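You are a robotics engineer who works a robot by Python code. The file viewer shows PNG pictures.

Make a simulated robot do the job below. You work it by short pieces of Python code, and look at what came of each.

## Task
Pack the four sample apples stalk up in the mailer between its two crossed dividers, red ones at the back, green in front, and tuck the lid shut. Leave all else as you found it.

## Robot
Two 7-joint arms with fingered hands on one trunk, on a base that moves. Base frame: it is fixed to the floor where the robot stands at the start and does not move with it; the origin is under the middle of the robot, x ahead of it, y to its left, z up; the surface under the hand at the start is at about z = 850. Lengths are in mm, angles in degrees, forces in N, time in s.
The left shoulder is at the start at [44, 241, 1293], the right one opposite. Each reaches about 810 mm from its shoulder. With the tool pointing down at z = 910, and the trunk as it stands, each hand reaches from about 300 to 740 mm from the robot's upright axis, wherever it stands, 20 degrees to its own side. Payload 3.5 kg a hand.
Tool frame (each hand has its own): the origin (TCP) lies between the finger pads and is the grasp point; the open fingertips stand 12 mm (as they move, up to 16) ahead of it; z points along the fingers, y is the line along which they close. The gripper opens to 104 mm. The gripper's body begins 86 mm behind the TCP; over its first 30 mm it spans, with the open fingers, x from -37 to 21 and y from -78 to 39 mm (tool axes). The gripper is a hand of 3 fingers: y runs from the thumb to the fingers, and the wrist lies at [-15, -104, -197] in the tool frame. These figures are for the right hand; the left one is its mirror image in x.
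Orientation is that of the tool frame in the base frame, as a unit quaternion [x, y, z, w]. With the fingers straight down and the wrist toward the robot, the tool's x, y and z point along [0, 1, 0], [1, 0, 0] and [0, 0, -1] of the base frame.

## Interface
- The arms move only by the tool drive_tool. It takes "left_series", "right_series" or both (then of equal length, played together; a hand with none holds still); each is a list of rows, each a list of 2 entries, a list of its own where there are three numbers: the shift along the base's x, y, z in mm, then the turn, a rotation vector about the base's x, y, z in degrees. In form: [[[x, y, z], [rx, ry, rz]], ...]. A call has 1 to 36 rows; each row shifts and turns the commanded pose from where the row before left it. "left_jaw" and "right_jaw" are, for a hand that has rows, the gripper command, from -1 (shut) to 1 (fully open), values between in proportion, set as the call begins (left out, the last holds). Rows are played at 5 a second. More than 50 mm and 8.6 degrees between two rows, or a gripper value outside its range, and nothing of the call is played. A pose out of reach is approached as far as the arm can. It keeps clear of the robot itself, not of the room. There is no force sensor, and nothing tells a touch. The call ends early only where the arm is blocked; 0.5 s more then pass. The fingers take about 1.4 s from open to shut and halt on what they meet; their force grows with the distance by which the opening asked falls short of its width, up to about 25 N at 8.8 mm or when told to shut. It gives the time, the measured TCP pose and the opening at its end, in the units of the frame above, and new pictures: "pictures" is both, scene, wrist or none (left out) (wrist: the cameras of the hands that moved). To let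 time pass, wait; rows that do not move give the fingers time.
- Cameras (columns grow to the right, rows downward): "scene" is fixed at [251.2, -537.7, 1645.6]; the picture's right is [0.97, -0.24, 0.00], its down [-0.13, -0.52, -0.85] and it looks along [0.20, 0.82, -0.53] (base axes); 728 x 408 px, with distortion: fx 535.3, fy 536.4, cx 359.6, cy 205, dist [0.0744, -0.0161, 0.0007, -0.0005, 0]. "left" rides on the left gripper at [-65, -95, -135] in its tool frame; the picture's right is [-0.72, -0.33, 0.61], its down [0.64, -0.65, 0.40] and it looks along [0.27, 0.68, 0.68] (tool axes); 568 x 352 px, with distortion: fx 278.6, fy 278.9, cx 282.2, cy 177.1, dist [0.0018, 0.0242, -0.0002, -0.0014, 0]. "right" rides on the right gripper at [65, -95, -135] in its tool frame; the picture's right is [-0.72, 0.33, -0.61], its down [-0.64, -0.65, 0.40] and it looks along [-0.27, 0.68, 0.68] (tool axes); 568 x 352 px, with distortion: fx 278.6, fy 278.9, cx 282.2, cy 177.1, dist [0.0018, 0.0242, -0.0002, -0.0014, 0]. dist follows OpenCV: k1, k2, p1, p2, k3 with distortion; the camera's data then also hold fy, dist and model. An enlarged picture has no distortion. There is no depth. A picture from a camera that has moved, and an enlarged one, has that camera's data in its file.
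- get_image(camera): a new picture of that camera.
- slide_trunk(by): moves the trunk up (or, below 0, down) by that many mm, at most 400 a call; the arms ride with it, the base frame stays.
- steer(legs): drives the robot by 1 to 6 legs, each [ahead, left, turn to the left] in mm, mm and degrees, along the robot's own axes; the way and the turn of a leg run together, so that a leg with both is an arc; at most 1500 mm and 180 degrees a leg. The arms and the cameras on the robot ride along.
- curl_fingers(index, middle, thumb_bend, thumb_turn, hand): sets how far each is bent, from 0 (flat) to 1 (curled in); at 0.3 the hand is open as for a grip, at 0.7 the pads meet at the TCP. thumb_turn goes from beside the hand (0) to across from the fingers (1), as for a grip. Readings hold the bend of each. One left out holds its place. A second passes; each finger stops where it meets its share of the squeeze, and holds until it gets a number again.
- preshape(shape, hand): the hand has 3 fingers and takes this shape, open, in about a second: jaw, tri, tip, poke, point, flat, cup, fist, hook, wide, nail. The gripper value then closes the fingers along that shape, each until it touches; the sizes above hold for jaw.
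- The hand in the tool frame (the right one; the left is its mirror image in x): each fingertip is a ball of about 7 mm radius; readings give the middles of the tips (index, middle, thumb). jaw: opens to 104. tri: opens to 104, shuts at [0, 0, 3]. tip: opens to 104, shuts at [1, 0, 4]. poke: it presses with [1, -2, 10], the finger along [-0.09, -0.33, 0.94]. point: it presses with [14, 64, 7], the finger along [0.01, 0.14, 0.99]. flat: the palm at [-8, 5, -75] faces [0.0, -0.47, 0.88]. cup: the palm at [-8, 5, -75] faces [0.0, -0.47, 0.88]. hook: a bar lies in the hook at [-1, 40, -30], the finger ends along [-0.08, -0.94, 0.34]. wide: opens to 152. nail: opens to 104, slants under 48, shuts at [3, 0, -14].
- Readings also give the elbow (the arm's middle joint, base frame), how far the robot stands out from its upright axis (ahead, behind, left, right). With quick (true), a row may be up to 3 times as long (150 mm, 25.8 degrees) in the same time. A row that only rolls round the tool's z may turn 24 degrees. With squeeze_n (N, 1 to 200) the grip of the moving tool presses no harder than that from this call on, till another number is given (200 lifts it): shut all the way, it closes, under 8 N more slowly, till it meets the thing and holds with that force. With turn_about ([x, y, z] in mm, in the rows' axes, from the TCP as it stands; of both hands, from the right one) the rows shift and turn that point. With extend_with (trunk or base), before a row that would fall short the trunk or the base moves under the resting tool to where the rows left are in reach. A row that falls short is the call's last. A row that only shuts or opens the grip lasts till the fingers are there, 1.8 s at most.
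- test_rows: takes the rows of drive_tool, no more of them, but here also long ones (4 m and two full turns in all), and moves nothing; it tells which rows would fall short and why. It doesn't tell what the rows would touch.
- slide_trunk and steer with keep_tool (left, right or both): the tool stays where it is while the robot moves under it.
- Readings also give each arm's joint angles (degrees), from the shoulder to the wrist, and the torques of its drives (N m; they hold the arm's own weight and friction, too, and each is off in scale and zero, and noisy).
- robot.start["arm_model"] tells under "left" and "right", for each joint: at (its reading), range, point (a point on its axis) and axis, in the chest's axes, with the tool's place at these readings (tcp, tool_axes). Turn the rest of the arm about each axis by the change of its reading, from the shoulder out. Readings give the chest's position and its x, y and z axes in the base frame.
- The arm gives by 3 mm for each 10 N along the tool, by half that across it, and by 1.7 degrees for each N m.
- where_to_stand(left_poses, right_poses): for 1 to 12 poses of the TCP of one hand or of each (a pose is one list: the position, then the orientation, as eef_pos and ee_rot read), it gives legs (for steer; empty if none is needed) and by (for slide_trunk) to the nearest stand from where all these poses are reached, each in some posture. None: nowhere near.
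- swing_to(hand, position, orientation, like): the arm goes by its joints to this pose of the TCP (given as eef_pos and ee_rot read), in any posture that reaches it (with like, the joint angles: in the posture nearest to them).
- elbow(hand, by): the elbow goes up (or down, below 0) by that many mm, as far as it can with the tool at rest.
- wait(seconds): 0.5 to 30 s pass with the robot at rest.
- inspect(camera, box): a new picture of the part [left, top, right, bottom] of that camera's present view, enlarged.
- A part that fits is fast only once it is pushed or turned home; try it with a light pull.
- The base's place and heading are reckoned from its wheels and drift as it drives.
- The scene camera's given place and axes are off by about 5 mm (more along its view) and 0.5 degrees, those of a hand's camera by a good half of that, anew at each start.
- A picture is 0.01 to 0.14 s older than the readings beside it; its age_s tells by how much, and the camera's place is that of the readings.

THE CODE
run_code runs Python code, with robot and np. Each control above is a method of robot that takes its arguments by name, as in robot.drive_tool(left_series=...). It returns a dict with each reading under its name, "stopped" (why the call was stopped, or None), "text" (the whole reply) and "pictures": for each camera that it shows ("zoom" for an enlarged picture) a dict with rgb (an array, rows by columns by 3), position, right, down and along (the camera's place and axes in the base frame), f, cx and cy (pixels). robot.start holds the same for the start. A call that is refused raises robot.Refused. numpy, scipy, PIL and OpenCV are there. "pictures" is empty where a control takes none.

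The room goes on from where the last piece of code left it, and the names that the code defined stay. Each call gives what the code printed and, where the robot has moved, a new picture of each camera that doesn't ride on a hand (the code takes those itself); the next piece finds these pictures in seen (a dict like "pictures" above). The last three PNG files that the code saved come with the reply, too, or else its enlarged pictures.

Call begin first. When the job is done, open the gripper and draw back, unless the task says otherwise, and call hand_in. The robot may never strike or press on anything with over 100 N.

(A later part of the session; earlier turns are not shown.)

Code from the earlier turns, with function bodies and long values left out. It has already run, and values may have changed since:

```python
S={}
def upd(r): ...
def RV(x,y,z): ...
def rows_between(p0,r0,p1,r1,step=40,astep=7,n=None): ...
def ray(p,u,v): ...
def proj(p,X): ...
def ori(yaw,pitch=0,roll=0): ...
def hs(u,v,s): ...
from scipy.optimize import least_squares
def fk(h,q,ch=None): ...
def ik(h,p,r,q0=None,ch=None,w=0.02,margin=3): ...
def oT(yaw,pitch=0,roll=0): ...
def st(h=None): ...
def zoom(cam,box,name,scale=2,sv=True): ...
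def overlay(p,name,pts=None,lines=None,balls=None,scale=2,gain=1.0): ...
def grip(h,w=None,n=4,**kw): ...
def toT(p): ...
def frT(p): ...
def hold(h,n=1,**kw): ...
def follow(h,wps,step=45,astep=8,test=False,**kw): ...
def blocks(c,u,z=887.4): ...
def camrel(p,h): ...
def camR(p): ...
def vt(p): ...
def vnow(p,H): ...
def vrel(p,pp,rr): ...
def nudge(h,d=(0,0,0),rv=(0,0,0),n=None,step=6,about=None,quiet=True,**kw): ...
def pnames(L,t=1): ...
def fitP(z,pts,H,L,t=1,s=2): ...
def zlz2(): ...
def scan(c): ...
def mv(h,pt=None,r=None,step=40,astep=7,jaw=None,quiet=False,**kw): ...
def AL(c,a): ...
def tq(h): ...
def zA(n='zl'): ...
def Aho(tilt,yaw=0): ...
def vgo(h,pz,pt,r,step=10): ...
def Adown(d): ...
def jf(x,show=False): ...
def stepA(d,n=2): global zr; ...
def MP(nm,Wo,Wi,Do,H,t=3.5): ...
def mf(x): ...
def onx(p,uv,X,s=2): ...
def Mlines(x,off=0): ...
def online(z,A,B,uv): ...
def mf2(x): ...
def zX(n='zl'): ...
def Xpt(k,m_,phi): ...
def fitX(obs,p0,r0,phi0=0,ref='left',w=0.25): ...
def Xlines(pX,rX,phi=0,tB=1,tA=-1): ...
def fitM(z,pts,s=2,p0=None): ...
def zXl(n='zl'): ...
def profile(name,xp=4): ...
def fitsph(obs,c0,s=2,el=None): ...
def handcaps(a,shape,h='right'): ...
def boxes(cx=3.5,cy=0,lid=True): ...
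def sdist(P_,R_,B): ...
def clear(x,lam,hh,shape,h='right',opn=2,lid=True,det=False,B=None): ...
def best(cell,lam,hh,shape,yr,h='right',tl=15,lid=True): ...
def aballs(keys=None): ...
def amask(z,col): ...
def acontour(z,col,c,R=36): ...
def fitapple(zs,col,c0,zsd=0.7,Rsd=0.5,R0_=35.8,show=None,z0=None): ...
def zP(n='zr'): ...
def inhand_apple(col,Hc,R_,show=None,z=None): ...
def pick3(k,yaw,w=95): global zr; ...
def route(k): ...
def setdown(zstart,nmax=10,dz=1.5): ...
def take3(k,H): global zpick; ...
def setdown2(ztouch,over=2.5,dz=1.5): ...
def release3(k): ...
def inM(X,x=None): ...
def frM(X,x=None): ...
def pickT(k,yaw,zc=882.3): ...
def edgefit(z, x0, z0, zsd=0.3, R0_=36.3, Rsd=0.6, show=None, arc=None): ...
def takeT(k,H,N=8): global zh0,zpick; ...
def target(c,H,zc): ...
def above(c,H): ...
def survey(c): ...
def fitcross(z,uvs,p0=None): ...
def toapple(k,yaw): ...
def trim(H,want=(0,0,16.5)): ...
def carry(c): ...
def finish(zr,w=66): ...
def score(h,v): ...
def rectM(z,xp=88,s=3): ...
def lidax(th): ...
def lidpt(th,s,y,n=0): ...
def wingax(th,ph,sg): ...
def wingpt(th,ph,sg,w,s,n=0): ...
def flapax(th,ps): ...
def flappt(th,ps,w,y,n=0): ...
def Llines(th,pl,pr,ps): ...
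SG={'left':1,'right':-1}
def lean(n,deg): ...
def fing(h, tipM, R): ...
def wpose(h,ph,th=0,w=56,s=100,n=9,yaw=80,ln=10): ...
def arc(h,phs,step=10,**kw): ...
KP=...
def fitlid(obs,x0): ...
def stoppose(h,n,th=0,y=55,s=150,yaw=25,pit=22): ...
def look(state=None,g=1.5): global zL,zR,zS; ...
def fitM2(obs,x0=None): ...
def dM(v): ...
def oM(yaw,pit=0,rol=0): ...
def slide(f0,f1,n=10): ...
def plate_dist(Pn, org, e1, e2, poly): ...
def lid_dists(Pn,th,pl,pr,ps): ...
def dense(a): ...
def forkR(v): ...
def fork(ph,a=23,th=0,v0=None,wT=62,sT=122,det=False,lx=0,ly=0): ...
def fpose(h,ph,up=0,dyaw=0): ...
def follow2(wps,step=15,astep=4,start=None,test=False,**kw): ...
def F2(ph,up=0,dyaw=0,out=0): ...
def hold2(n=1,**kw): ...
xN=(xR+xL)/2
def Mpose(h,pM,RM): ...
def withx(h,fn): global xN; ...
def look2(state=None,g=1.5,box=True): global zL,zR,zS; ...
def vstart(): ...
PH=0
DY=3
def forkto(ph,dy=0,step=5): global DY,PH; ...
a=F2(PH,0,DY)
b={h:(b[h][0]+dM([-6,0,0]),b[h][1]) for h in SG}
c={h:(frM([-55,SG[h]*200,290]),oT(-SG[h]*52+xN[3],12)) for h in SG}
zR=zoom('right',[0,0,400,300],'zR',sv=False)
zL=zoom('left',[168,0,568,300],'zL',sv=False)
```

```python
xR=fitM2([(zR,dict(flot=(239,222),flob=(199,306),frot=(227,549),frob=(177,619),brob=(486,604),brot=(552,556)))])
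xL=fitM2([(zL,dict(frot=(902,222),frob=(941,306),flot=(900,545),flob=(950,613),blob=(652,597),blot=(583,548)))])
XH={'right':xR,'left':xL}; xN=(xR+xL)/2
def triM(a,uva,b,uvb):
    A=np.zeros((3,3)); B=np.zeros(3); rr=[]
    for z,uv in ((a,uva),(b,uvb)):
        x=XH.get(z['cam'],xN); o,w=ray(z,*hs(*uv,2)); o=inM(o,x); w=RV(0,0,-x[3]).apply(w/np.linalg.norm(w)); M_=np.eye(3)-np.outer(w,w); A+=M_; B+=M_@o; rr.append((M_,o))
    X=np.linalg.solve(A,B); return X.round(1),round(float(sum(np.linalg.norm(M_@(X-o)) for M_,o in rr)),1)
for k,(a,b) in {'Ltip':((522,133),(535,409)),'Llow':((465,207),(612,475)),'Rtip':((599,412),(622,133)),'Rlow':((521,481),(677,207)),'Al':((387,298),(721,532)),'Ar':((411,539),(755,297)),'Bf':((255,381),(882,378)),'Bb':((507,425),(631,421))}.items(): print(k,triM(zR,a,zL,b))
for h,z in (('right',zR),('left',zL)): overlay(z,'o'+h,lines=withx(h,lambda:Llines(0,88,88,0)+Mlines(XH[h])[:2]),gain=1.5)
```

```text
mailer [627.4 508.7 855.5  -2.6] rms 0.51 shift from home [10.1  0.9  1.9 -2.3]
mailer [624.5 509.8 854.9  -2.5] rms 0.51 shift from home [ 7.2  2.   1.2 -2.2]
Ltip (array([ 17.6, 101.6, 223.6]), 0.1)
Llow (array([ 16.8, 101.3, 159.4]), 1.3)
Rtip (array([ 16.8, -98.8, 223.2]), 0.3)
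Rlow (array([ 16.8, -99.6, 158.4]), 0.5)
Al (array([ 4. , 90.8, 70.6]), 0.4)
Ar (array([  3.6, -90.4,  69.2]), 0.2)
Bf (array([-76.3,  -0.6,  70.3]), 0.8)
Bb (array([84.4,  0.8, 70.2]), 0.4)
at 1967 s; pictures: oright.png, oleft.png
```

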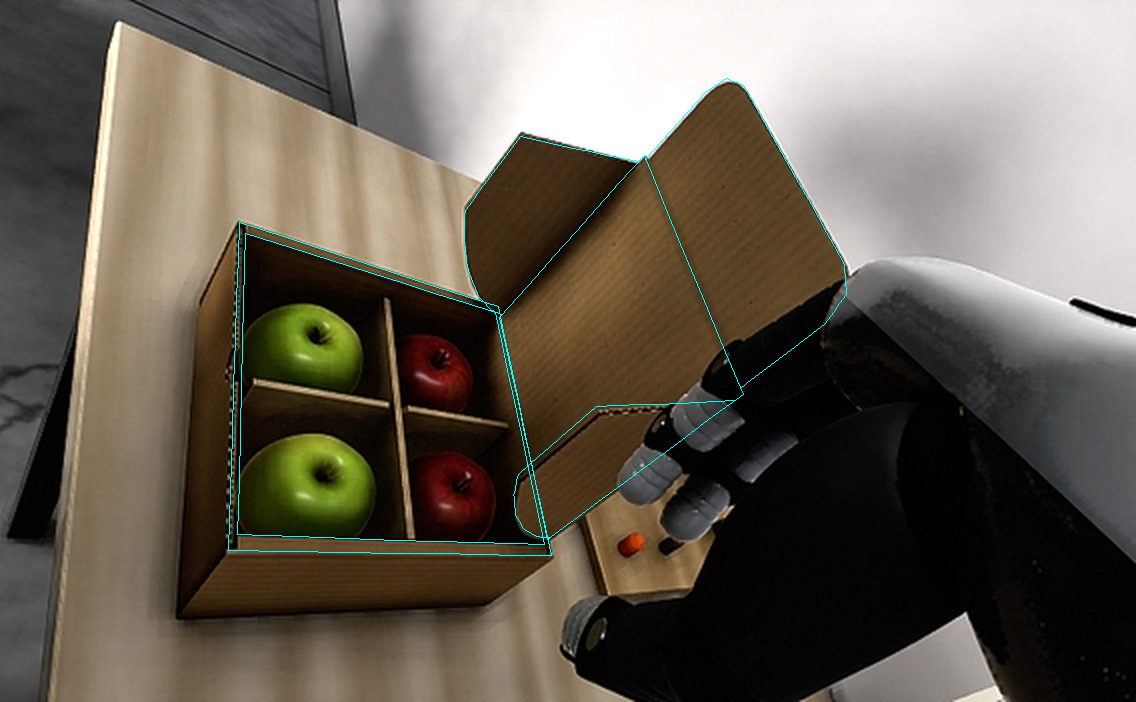

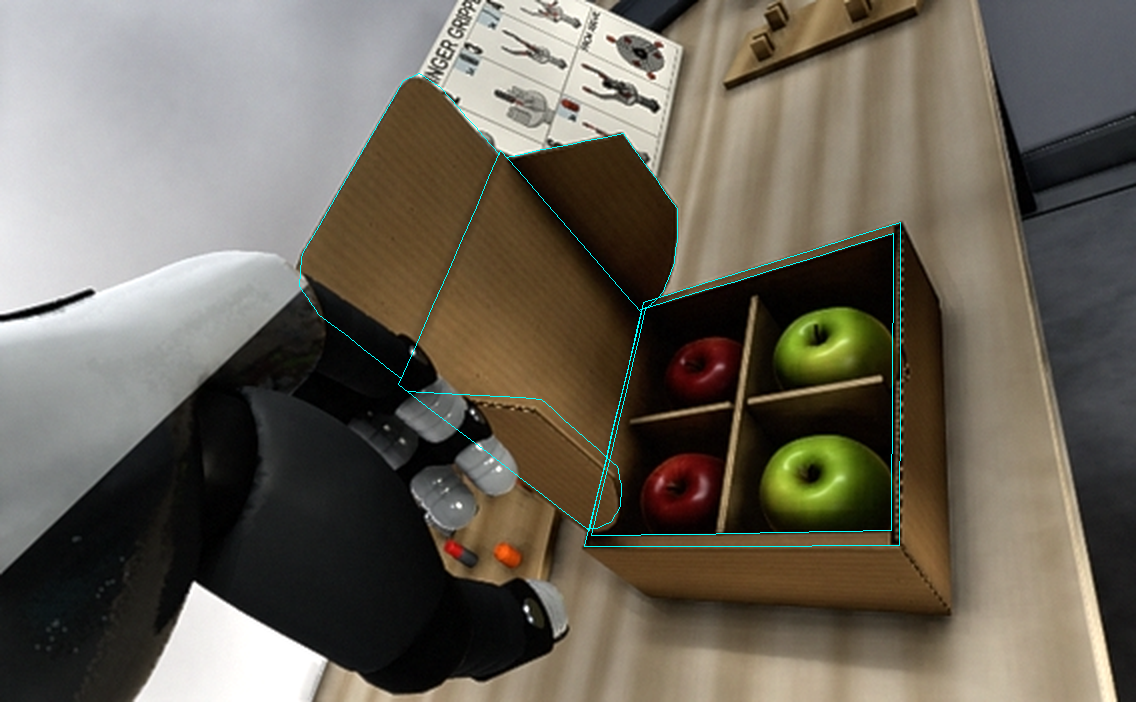

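```python
def flpose(h,th,ps,pit,w=54,yaw=0,y=0):
    R=RV(0,-pit,0)*ori(yaw); tip=flappt(th,ps,w,y); return Mpose(h,tip-R.apply([0,0,3.5]),R)
FLP=[(0,0,12),(7,8,22),(6,25,36),(4,45,50),(3,70,67),(2,85,76),(2,100,84)]
for h in ('right','left'):
  for yaw in (0,):
    q=np.array(S[h+'_joint angles'])
    for th,ps,pit,w in [(0,0,12,100)]+[f+(54,) for f in FLP]:
        p,r=flpose(h,th,ps,pit,w,yaw); q,e=ik(h,frT(p),r,q); pts=toT(fk(h,q)[2]); print(h,ps,p.round(),q.round(),round(e,1),'elb',pts[3].round(),'wr',inM(pts[5]).round())
print(S['chest position'],toT(S['chest position']))
```

```text
right 0 [ 715.  505. 1214.] [ 102.    8.  -66.   87.   45. -102.   67.] 0.0 elb [ 505.  251. 1267.] wr [-54. -16. 531.]
right 0 [ 715.  505. 1168.] [  97.    9.  -69.   91.   41. -100.   70.] 0.0 elb [ 507.  243. 1239.] wr [-54. -16. 485.]
right 8 [ 679.  506. 1165.] [  95.   12.  -73.  107.   32. -105.   80.] 0.0 elb [ 506.  231. 1228.] wr [-117.  -16.  454.]
right 25 [ 668.  507. 1159.] [  94.   13.  -82.  117.   17. -108.   87.] 0.0 elb [ 506.  226. 1218.] wr [-159.  -16.  402.]
right 45 [ 660.  507. 1148.] [  93.   12.  -94.  121.   -1. -112.   94.] 0.0 elb [ 506.  229. 1208.] wr [-184.  -16.  340.]
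right 70 [ 652.  508. 1128.] [  81.   12. -100.  118.  -33. -112.   89.] 0.0 elb [ 494.  232. 1140.] wr [-197.  -16.  254.]
right 85 [ 652.  508. 1115.] [  78.   11. -107.  113.  -45. -112.   93.] 0.0 elb [ 489.  235. 1125.] wr [-190.  -16.  206.]
right 100 [ 653.  508. 1100.] [  75.   10. -111.  105.  -55. -112.   96.] 0.0 elb [ 483.  239. 1108.] wr [-180.  -16.  162.]
left 0 [ 712.  506. 1214.] [  99.    8.  -62.   89.   43. -100.   62.] 0.0 elb [ 504.  765. 1252.] wr [-57.  16. 530.]
left 0 [ 712.  506. 1168.] [ 94.  10. -65.  93.  40. -98.  64.] 0.0 elb [ 505.  774. 1223.] wr [-57.  16. 484.]
left 8 [ 676.  508. 1164.] [  91.   14.  -69.  110.   31. -103.   74.] 0.0 elb [ 502.  792. 1210.] wr [-120.   16.  453.]
left 25 [ 665.  508. 1159.] [  89.   16.  -77.  120.   14. -104.   80.] 0.0 elb [ 499.  803. 1195.] wr [-162.   16.  402.]
left 45 [ 657.  508. 1148.] [  90.   17.  -91.  125.   -4. -105.   90.] 0.0 elb [ 498.  807. 1192.] wr [-187.   16.  339.]
left 70 [ 649.  509. 1127.] [  88.   15. -107.  123.  -29. -110.   97.] 0.0 elb [ 497.  797. 1173.] wr [-199.   16.  253.]
left 85 [ 649.  509. 1114.] [  85.   13. -114.  117.  -41. -112.  101.] 0.0 elb [ 495.  789. 1157.] wr [-193.   16.  205.]
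left 100 [ 650.  509. 1099.] [  81.   12. -117.  109.  -52. -112.  103.] 0.0 elb [ 488.  784. 1132.] wr [-183.   16.  161.]
[381.8, 371.7, 1228.1] [ 184.36  504.56 1228.1 ]
at 1967 s; pictures: none, as the robot has not moved
```

```python
def flR(pit,side): return RV(0,-pit,0)*RV(side,0,0)*ori(0)
def flpose(h,th,ps,pit,w=54,side=30,y=0):
    R=flR(pit,side); tip=flappt(th,ps,w,y); return Mpose(h,tip-R.apply([0,0,3.5]),R)
P_,R_,lab=dense(9)
for side in (30,):
    q=np.array(S['right_joint angles'])
    for th,ps,pit,w in [(0,0,12,100)]+[f+(54,) for f in FLP]:
        p,r=flpose('right',th,ps,pit,w,side); q,e=ik('right',frT(p),r,q); pts=toT(fk('right',q)[2])
        W_=flappt(th,ps,w,0)+flR(pit,side).apply(P_-[0,0,3.5]); D=lid_dists(W_,th,85,85,ps)
        print(ps,p.round(),q.round(),round(e,1),'elb',pts[3].round(),'wr',inM(pts[5]).round(),'cam',W_[-1].round(),{k:round(float((d-R_).min()),1) for k,d in D.items()})
```

```text
0 [ 715.  503. 1214.] [ 86.  20. -51. 102.  45. -84.  75.] 0.0 elb [ 495.  183. 1190.] wr [ -47. -114.  497.] cam [-36. -13. 485.] {'lid': 87.8, 'flap': 13.6, 'L': 131.2, 'R': 124.2}
0 [ 715.  503. 1168.] [ 80.  22. -53. 105.  41. -81.  76.] 0.0 elb [ 487.  175. 1160.] wr [ -47. -114.  451.] cam [-36. -13. 439.] {'lid': 42.3, 'flap': -0.9, 'L': 101.0, 'R': 92.9}
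8 [ 679.  505. 1165.] [ 75.  25. -56. 119.  29. -82.  82.] 0.0 elb [ 476.  160. 1139.] wr [-104. -114.  422.] cam [-92. -13. 412.] {'lid': 41.3, 'flap': -0.8, 'L': 100.6, 'R': 92.1}
25 [ 668.  505. 1159.] [ 70.  28. -61. 127.   9. -78.  84.] 0.0 elb [ 461.  148. 1113.] wr [-138. -114.  374.] cam [-124.  -13.  368.] {'lid': 41.0, 'flap': -0.8, 'L': 100.3, 'R': 91.7}
45 [ 660.  505. 1148.] [ 63.  30. -68. 130. -14. -71.  87.] 0.0 elb [ 441.  138. 1083.] wr [-158. -114.  318.] cam [-142.  -13.  316.] {'lid': 40.3, 'flap': -0.8, 'L': 99.1, 'R': 90.6}
70 [ 652.  506. 1128.] [ 55.  32. -75. 126. -46. -62.  96.] 0.0 elb [ 414.  129. 1052.] wr [-165. -114.  240.] cam [-150.  -13.  243.] {'lid': 39.1, 'flap': -0.9, 'L': 93.7, 'R': 76.7}
85 [ 653.  506. 1114.] [ 53.  32. -79. 120. -64. -59. 106.] 0.0 elb [ 405.  129. 1043.] wr [-157. -114.  197.] cam [-143.  -13.  203.] {'lid': 38.3, 'flap': -1.1, 'L': 90.2, 'R': 65.1}
100 [ 654.  506. 1100.] [ 52.  31. -83. 112. -79. -61. 116.] 0.0 elb [ 403.  132. 1038.] wr [-145. -114.  158.] cam [-132.  -13.  166.] {'lid': 37.3, 'flap': -2.1, 'L': 86.5, 'R': 57.8}
at 1967 s; pictures: none, as the robot has not moved
```

```python
grip('right',44,n=3)
p,r=flpose('right',0,0,12,112); p2,r2=flpose('right',0,0,12,96)
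follow('right',[([600,380,1225],oT(25,15,10)),(p+[-40,-20,0],r),(p,r),(p2,r2)],step=25,astep=6); hold('right',2); look2((0,85,85,0))
```

```text
right w 42.4 [[6.3, 28.7, 3.0], [-10.6, 29.2, 4.0], [0.4, -29.3, 2.6]] [0.53, 0.53, 0.54, 1.0] None
right T [ 715.1  503.2 1209.2] ypr [-2.8 11.8 30.2] w 42.4 q [89, 23, -57, 102, 48, -80, 79] elb [ 491.  175. 1207.] stop None
at 1972 s; pictures: scene, zL.png, zR.png, zS.png
```

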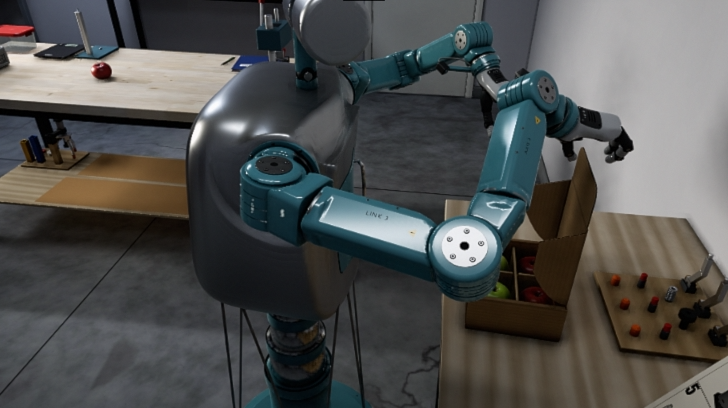

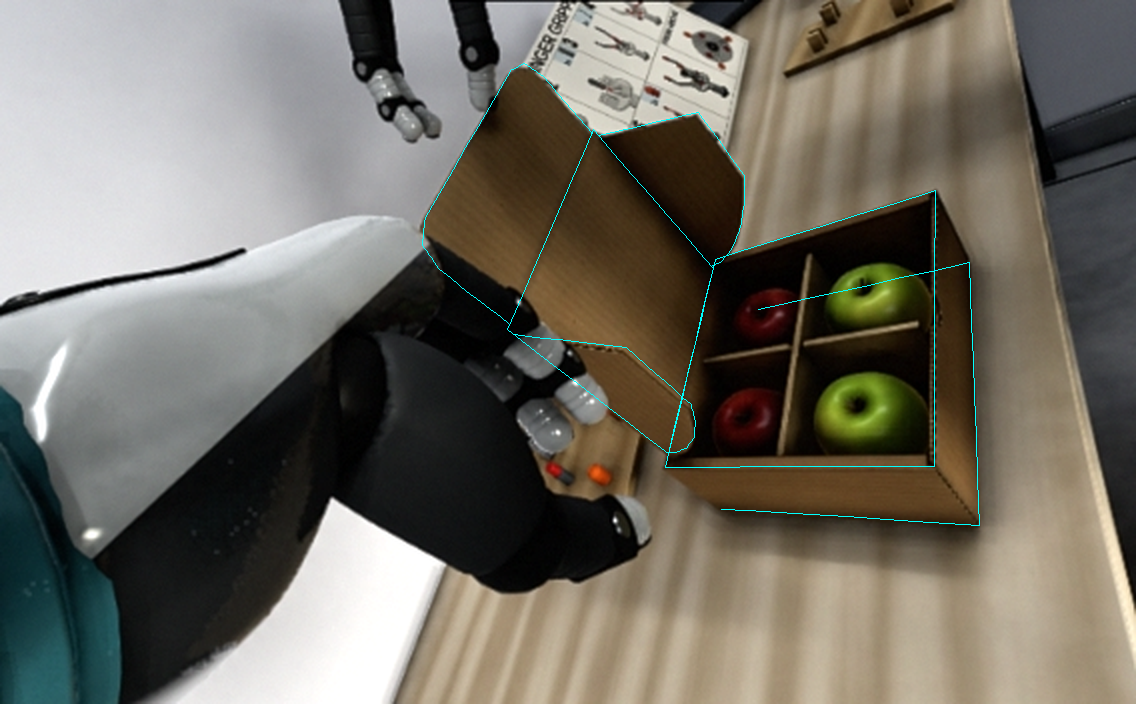

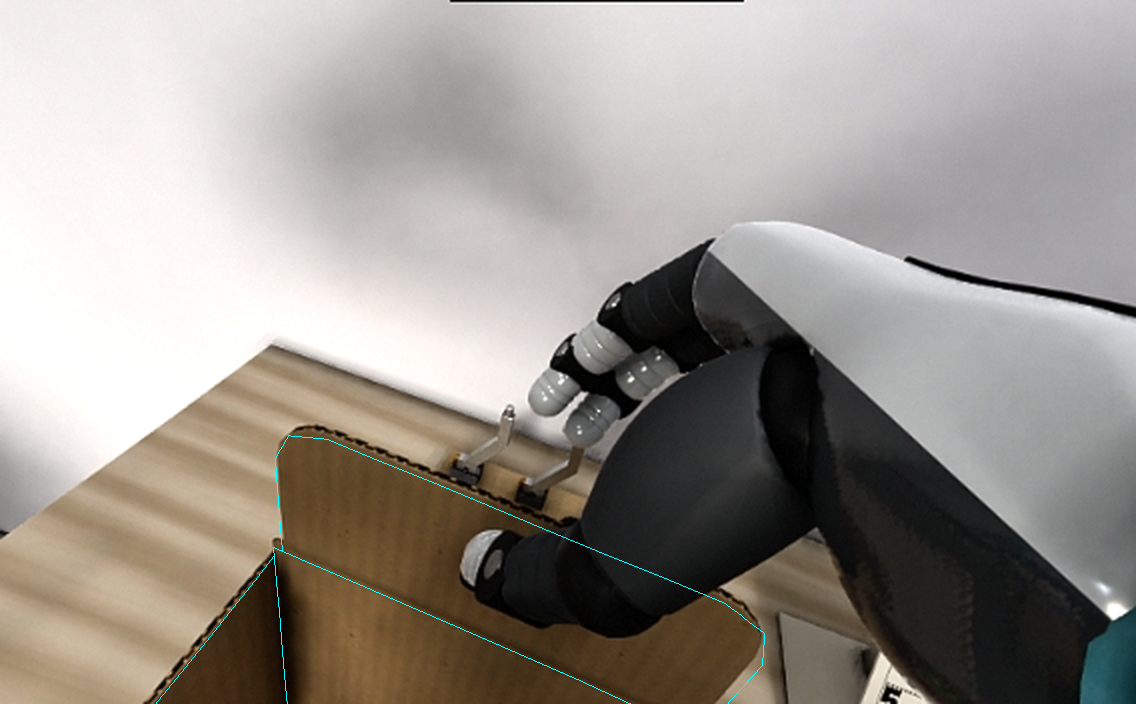

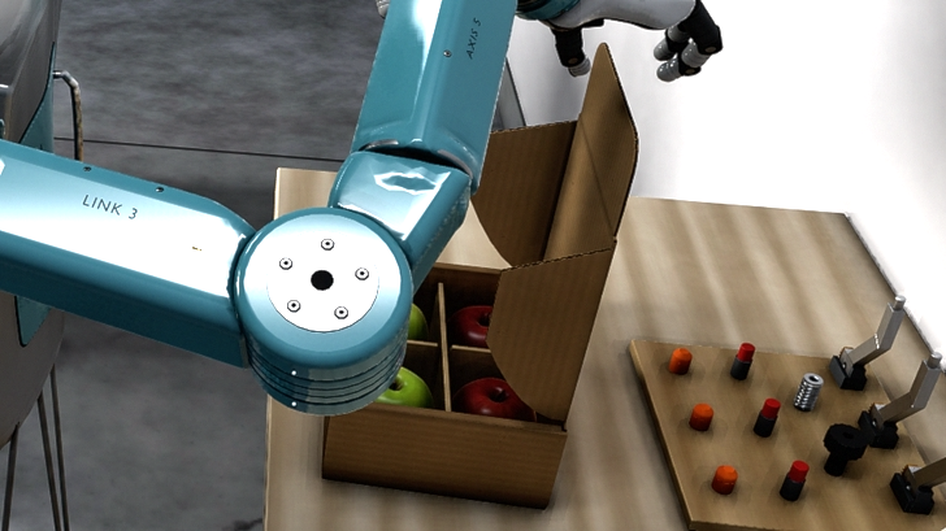

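```python
def rel(h,a,wps,step=6,astep=3,**kw):
    # play planned poses as differences from the planned pose a
    p0,r0=frT(a[0]),a[1]; rows=[]
    for pt,r in wps:
        p=frT(np.array(pt,float)); rows+=rows_between(p0,r0,p,r,step,astep); p0,r0=p,r
    for i in range(0,len(rows),36):
        res=upd(robot.drive_tool(**{h+'_series':rows[i:i+36]},**kw)); bad=[l for l in res['text'].split('\n') if 'reach' in l]
        if bad or res['stopped']: print('!!',bad,res['stopped']); raise RuntimeError('short')
    st(h); return wps[-1]
CUR={}
CUR['right']=flpose('right',*FLP[0]); vgo('right',zR,*CUR['right'],step=8); hold('right',1); grip('right',None,n=5,squeeze_n=16)
CUR['right']=rel('right',CUR['right'],[flpose('right',*f) for f in FLP[1:3]]); hold('right',1); print(S['right_fingertips']); look2((6,85,85,25))
```

```text
right w 0.1 [[5.2, 3.0, 4.2], [-11.0, 1.4, 4.0], [-0.1, -10.7, 3.0]] [0.71, 0.71, 0.68, 1.0] None
right T [ 668.8  504.9 1161.7] ypr [-2.7 36.2 30.5] w 0.1 q [75, 30, -67, 127, 10, -77, 90] elb [ 466.  138. 1140.] stop None
[[4.5, 4.3, 3.9], [-11.0, 1.4, 4.0], [0.0, -9.4, 2.5]]
at 1979 s; pictures: scene, zL.png, zR.png, zS.png
```

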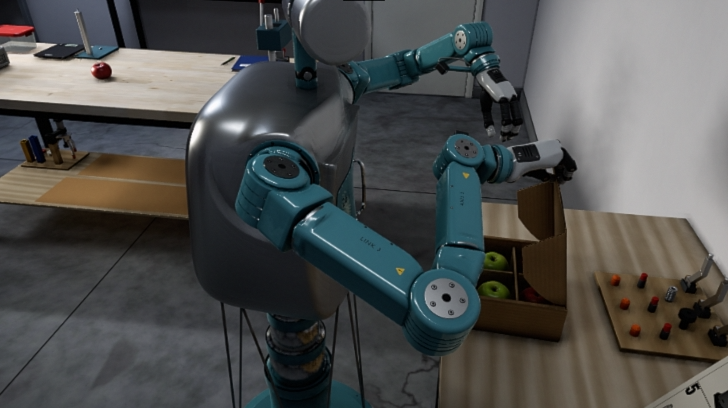

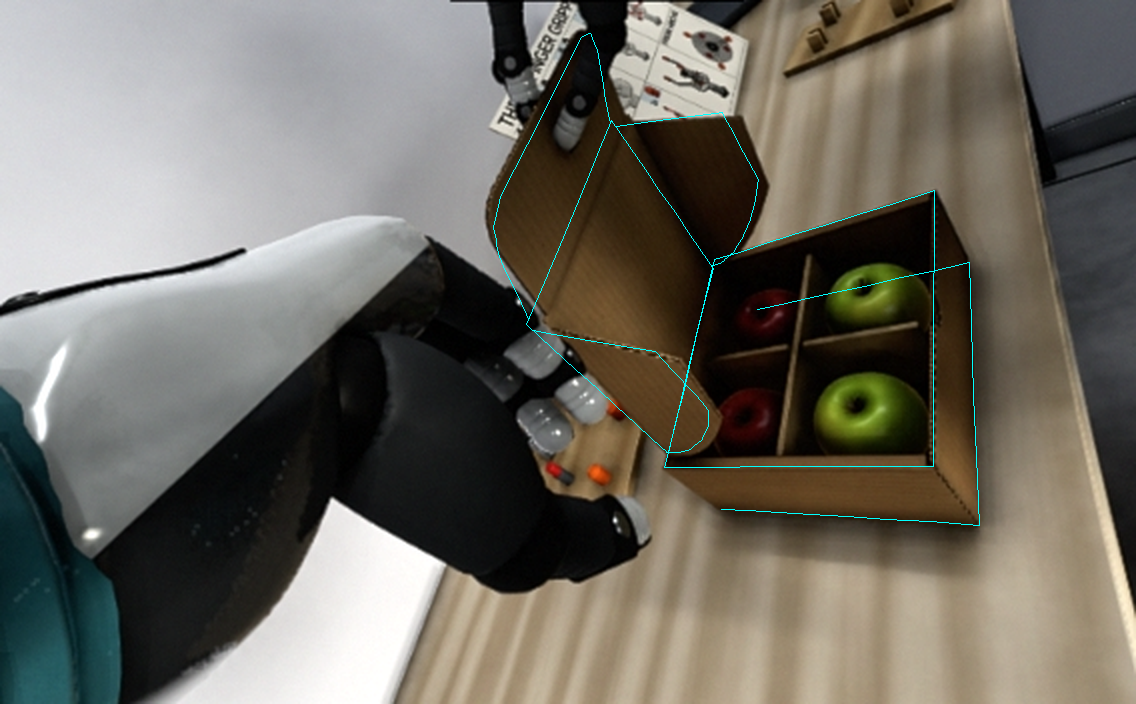

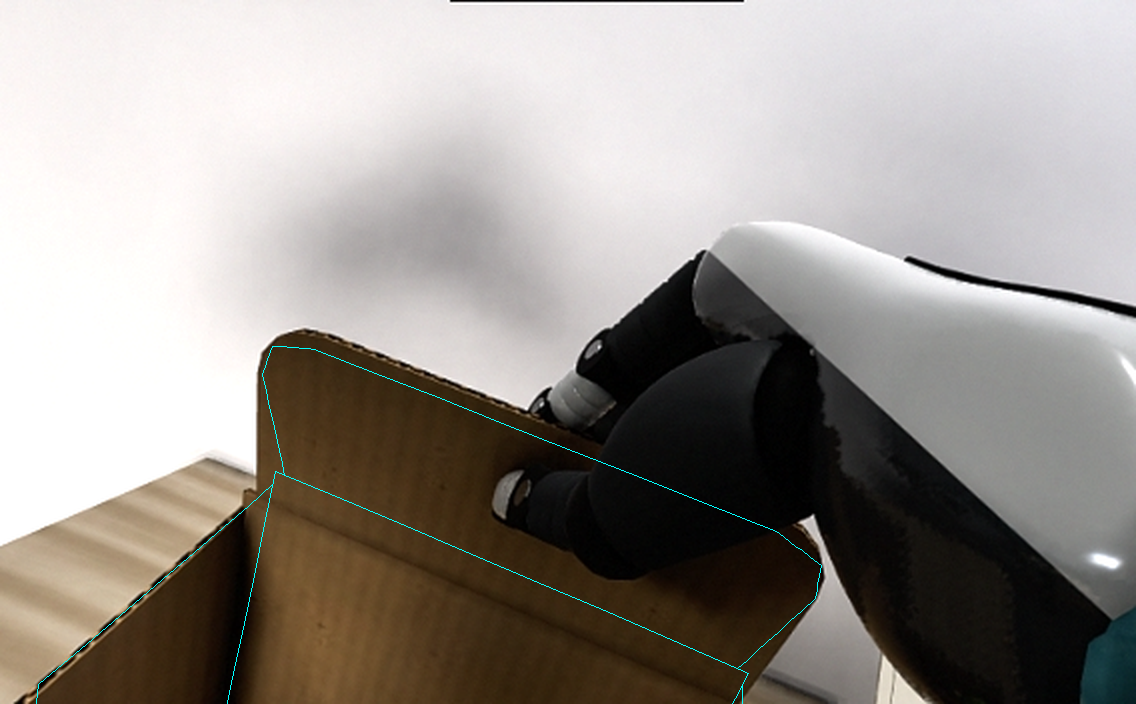

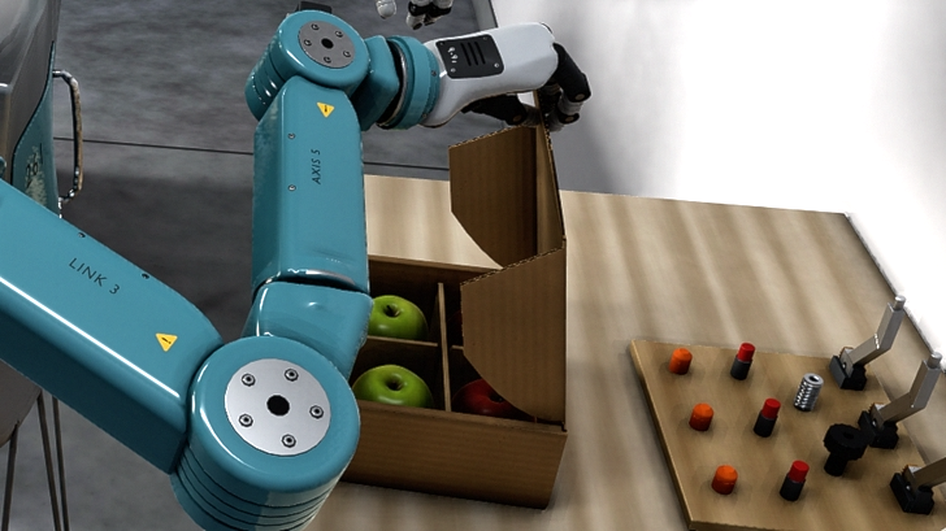

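```python
def fitlid(obs,x0,w=0.002):
    x0=np.array(x0,float)
    def f(x): return np.r_[np.concatenate([proj(z,frM(KP[k](x),XH.get(z['cam'],xN)))[0]-hs(*uv,2) for z,d in obs for k,uv in d.items()]),w*(x-x0)]
    s=least_squares(f,x0); print('lid th,phL,phR,psi',s.x.round(1),'rms',np.std(s.fun).round(2)); return s.x
fitlid([(zL,dict(Ltip=(680,358),Rtip=(740,116),Rlow=(768,186),FL=(487,210),FR=(582,30)))],[10,85,85,10])
fitlid([(zR,dict(TL=(246,490),FL=(270,343),FR=(822,555)))],[10,85,85,10])
print(inM(vt(zR)[0],XH['right']),inM(CUR['right'][0],XH['right']),tq('right'))
```

```text
lid th,phL,phR,psi [10.7 84.3 87.6  7. ] rms 1.58
lid th,phL,phR,psi [10.8 85.  85.   9. ] rms 1.73
[ 39.89  -3.09 304.86] [ 40.62  -1.75 303.29] [10.38  1.13  3.26 -0.42  0.02 -0.22  0.1 ]
at 1979 s; pictures: none, as the robot has not moved
```

```python
CUR['right']=rel('right',CUR['right'],[flpose('right',5,36,43),flpose('right',*FLP[3])],step=4); hold('right',1); print(S['right_fingertips'],tq('right')); look2((4,85,86,45))
```

```text
right T [ 657.2  506.1 1154.8] ypr [-2.5 50.6 30.3] w 0.1 q [70, 32, -74, 131, -13, -73, 93] elb [ 453.  131. 1113.] stop None
[[5.4, 5.2, 4.4], [-11.5, 2.1, 4.6], [0.4, -7.9, 1.6]] [ 5.62  2.09  0.57 -1.37  1.22 -0.65 -0.11]
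at 1981 s; pictures: scene, zL.png, zR.png, zS.png
```

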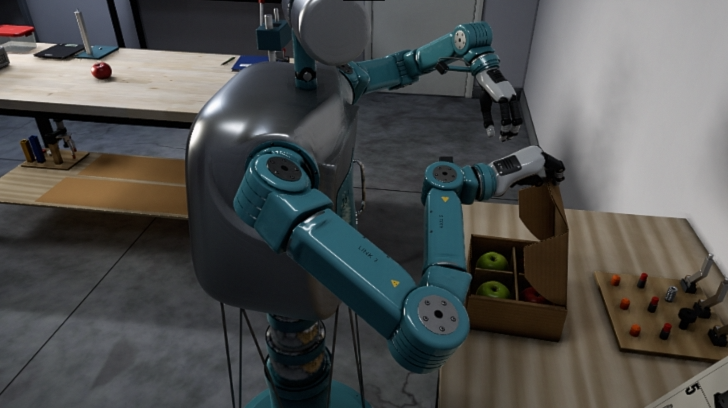

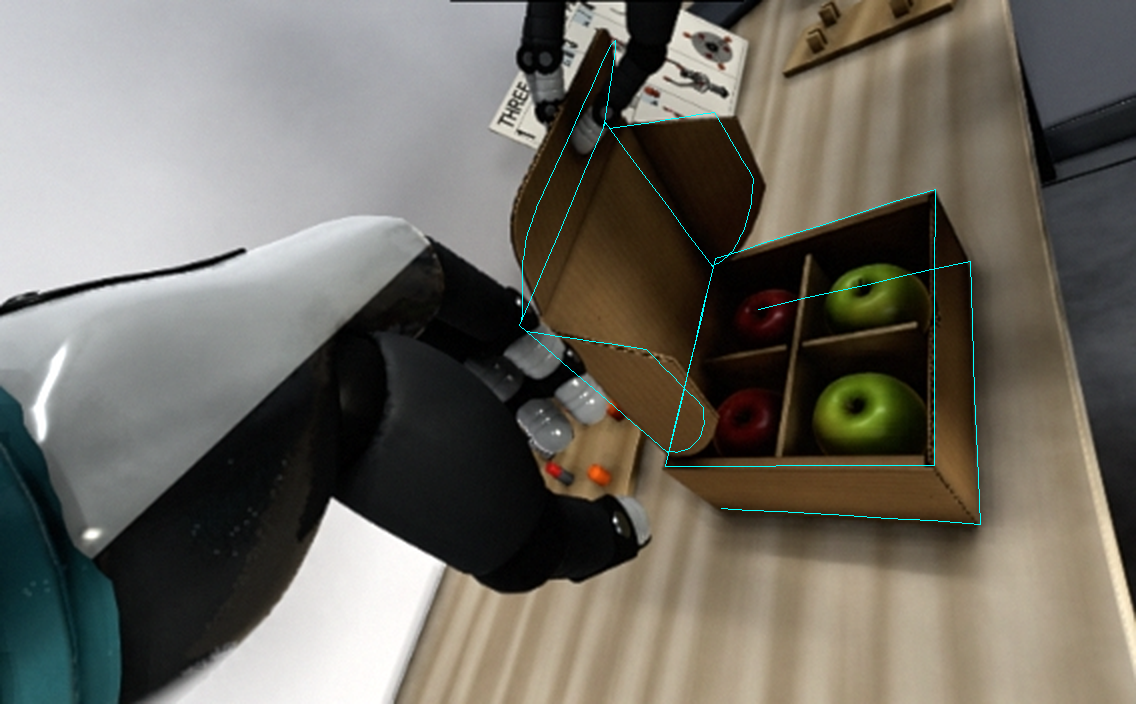

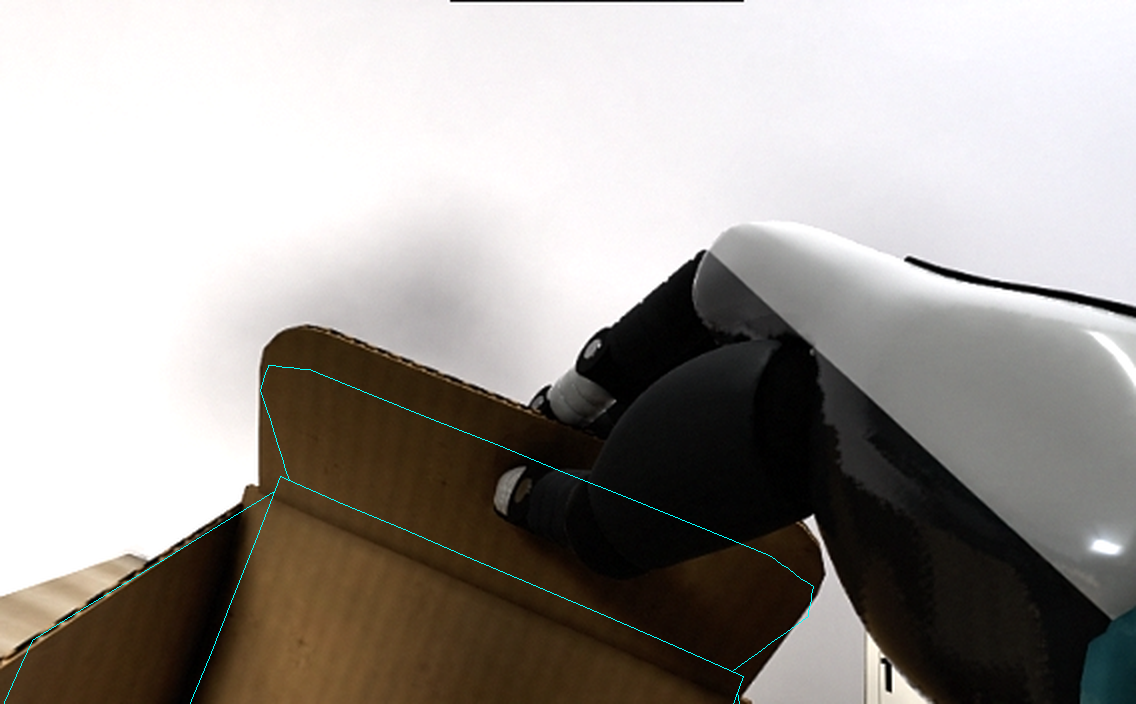

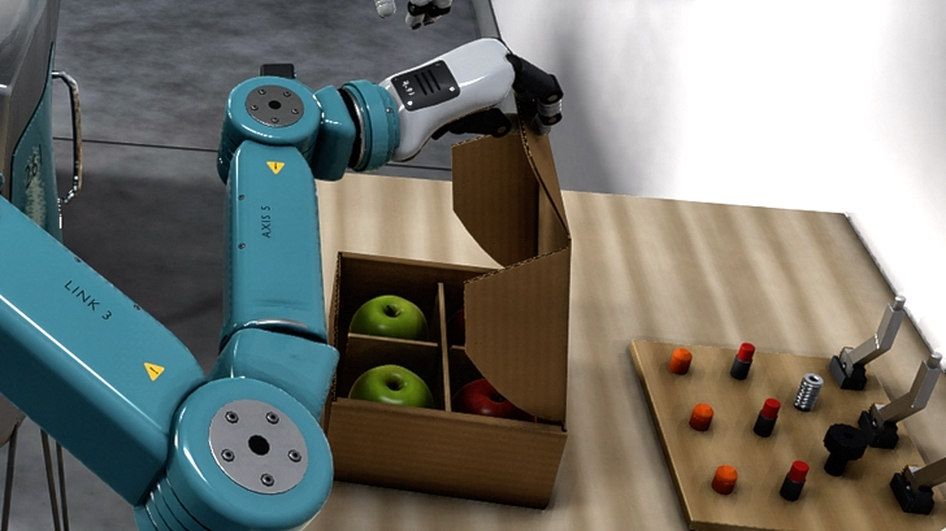

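```python
CUR['right']=rel('right',CUR['right'],[flpose('right',3,58,59),flpose('right',*FLP[4]),flpose('right',*FLP[5])],step=5); hold('right',1); print(S['right_fingertips'],tq('right')); look2((2,85,86,85))
```

```text
right T [ 652.6  504.6 1119.1] ypr [-3.1 76.5 30.4] w 0.1 q [57, 33, -83, 120, -63, -63, 108] elb [ 414.  125. 1055.] stop None
[[7.0, 1.6, 4.0], [-9.1, 3.7, 3.6], [0.9, -9.5, 2.7]] [ 8.48  2.15  3.38  1.06  0.31 -0.24  0.12]
at 1984 s; pictures: scene, zL.png, zR.png, zS.png
```

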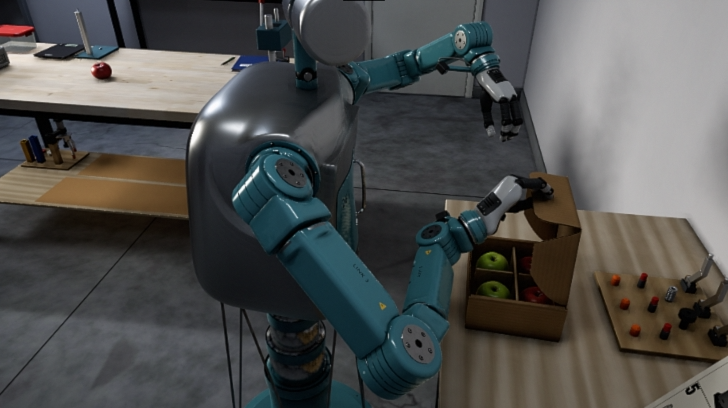

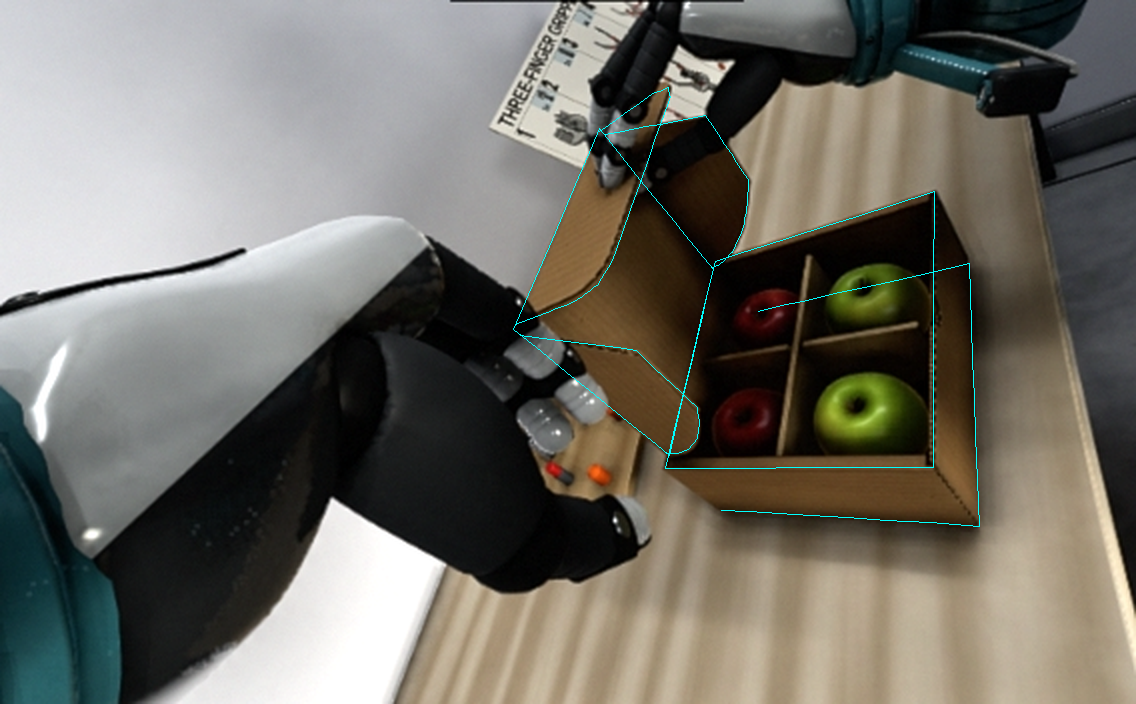

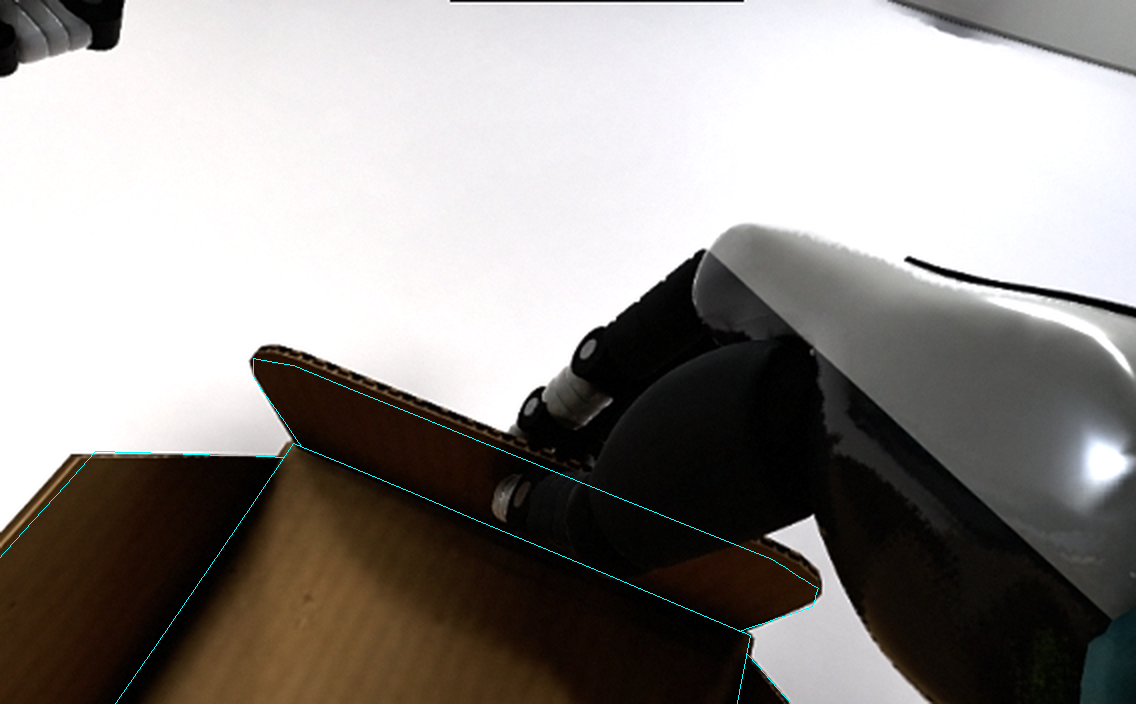

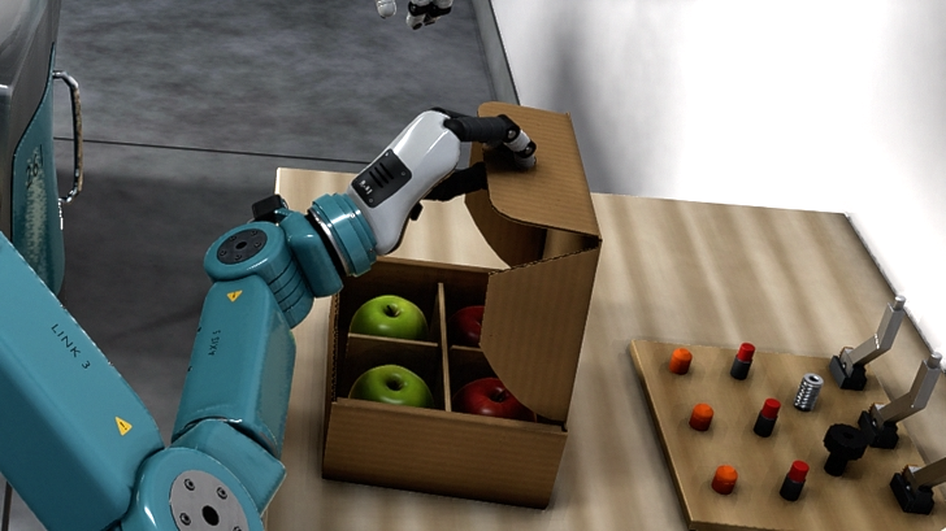

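```python
CUR['right']=rel('right',CUR['right'],[flpose('right',2,104,88)],step=5); hold('right',2); look2((2,85,86,101)); zL_a=zL
overlay(zL,'zLa',lines=withx('left',lambda:Llines(2,85,86,101)),gain=1.5)
CUR['right']=rel('right',CUR['right'],[flpose('right',1,85,77),flpose('right',0,72,70)],step=5); grip('right',36,n=4); hold('right',1); look2((0,85,86,70))
```

```text
right T [ 653.9  504.5 1100.8] ypr [-7.  88.8 34.5] w 0.1 q [55, 31, -88, 109, -84, -65, 120] elb [ 414.  138. 1047.] stop None
right T [ 663.8  504.7 1130. ] ypr [-2.1 70.1 29.3] w 0.1 q [60, 33, -81, 123, -50, -63, 102] elb [ 424.  126. 1070.] stop None
right w 35.3 [[7.3, 24.8, 4.0], [-11.5, 24.8, 4.5], [-0.7, -25.9, 2.8]] [0.56, 0.56, 0.57, 1.0] None
at 1990 s; pictures: scene, zL.png, zR.png, zS.png
```

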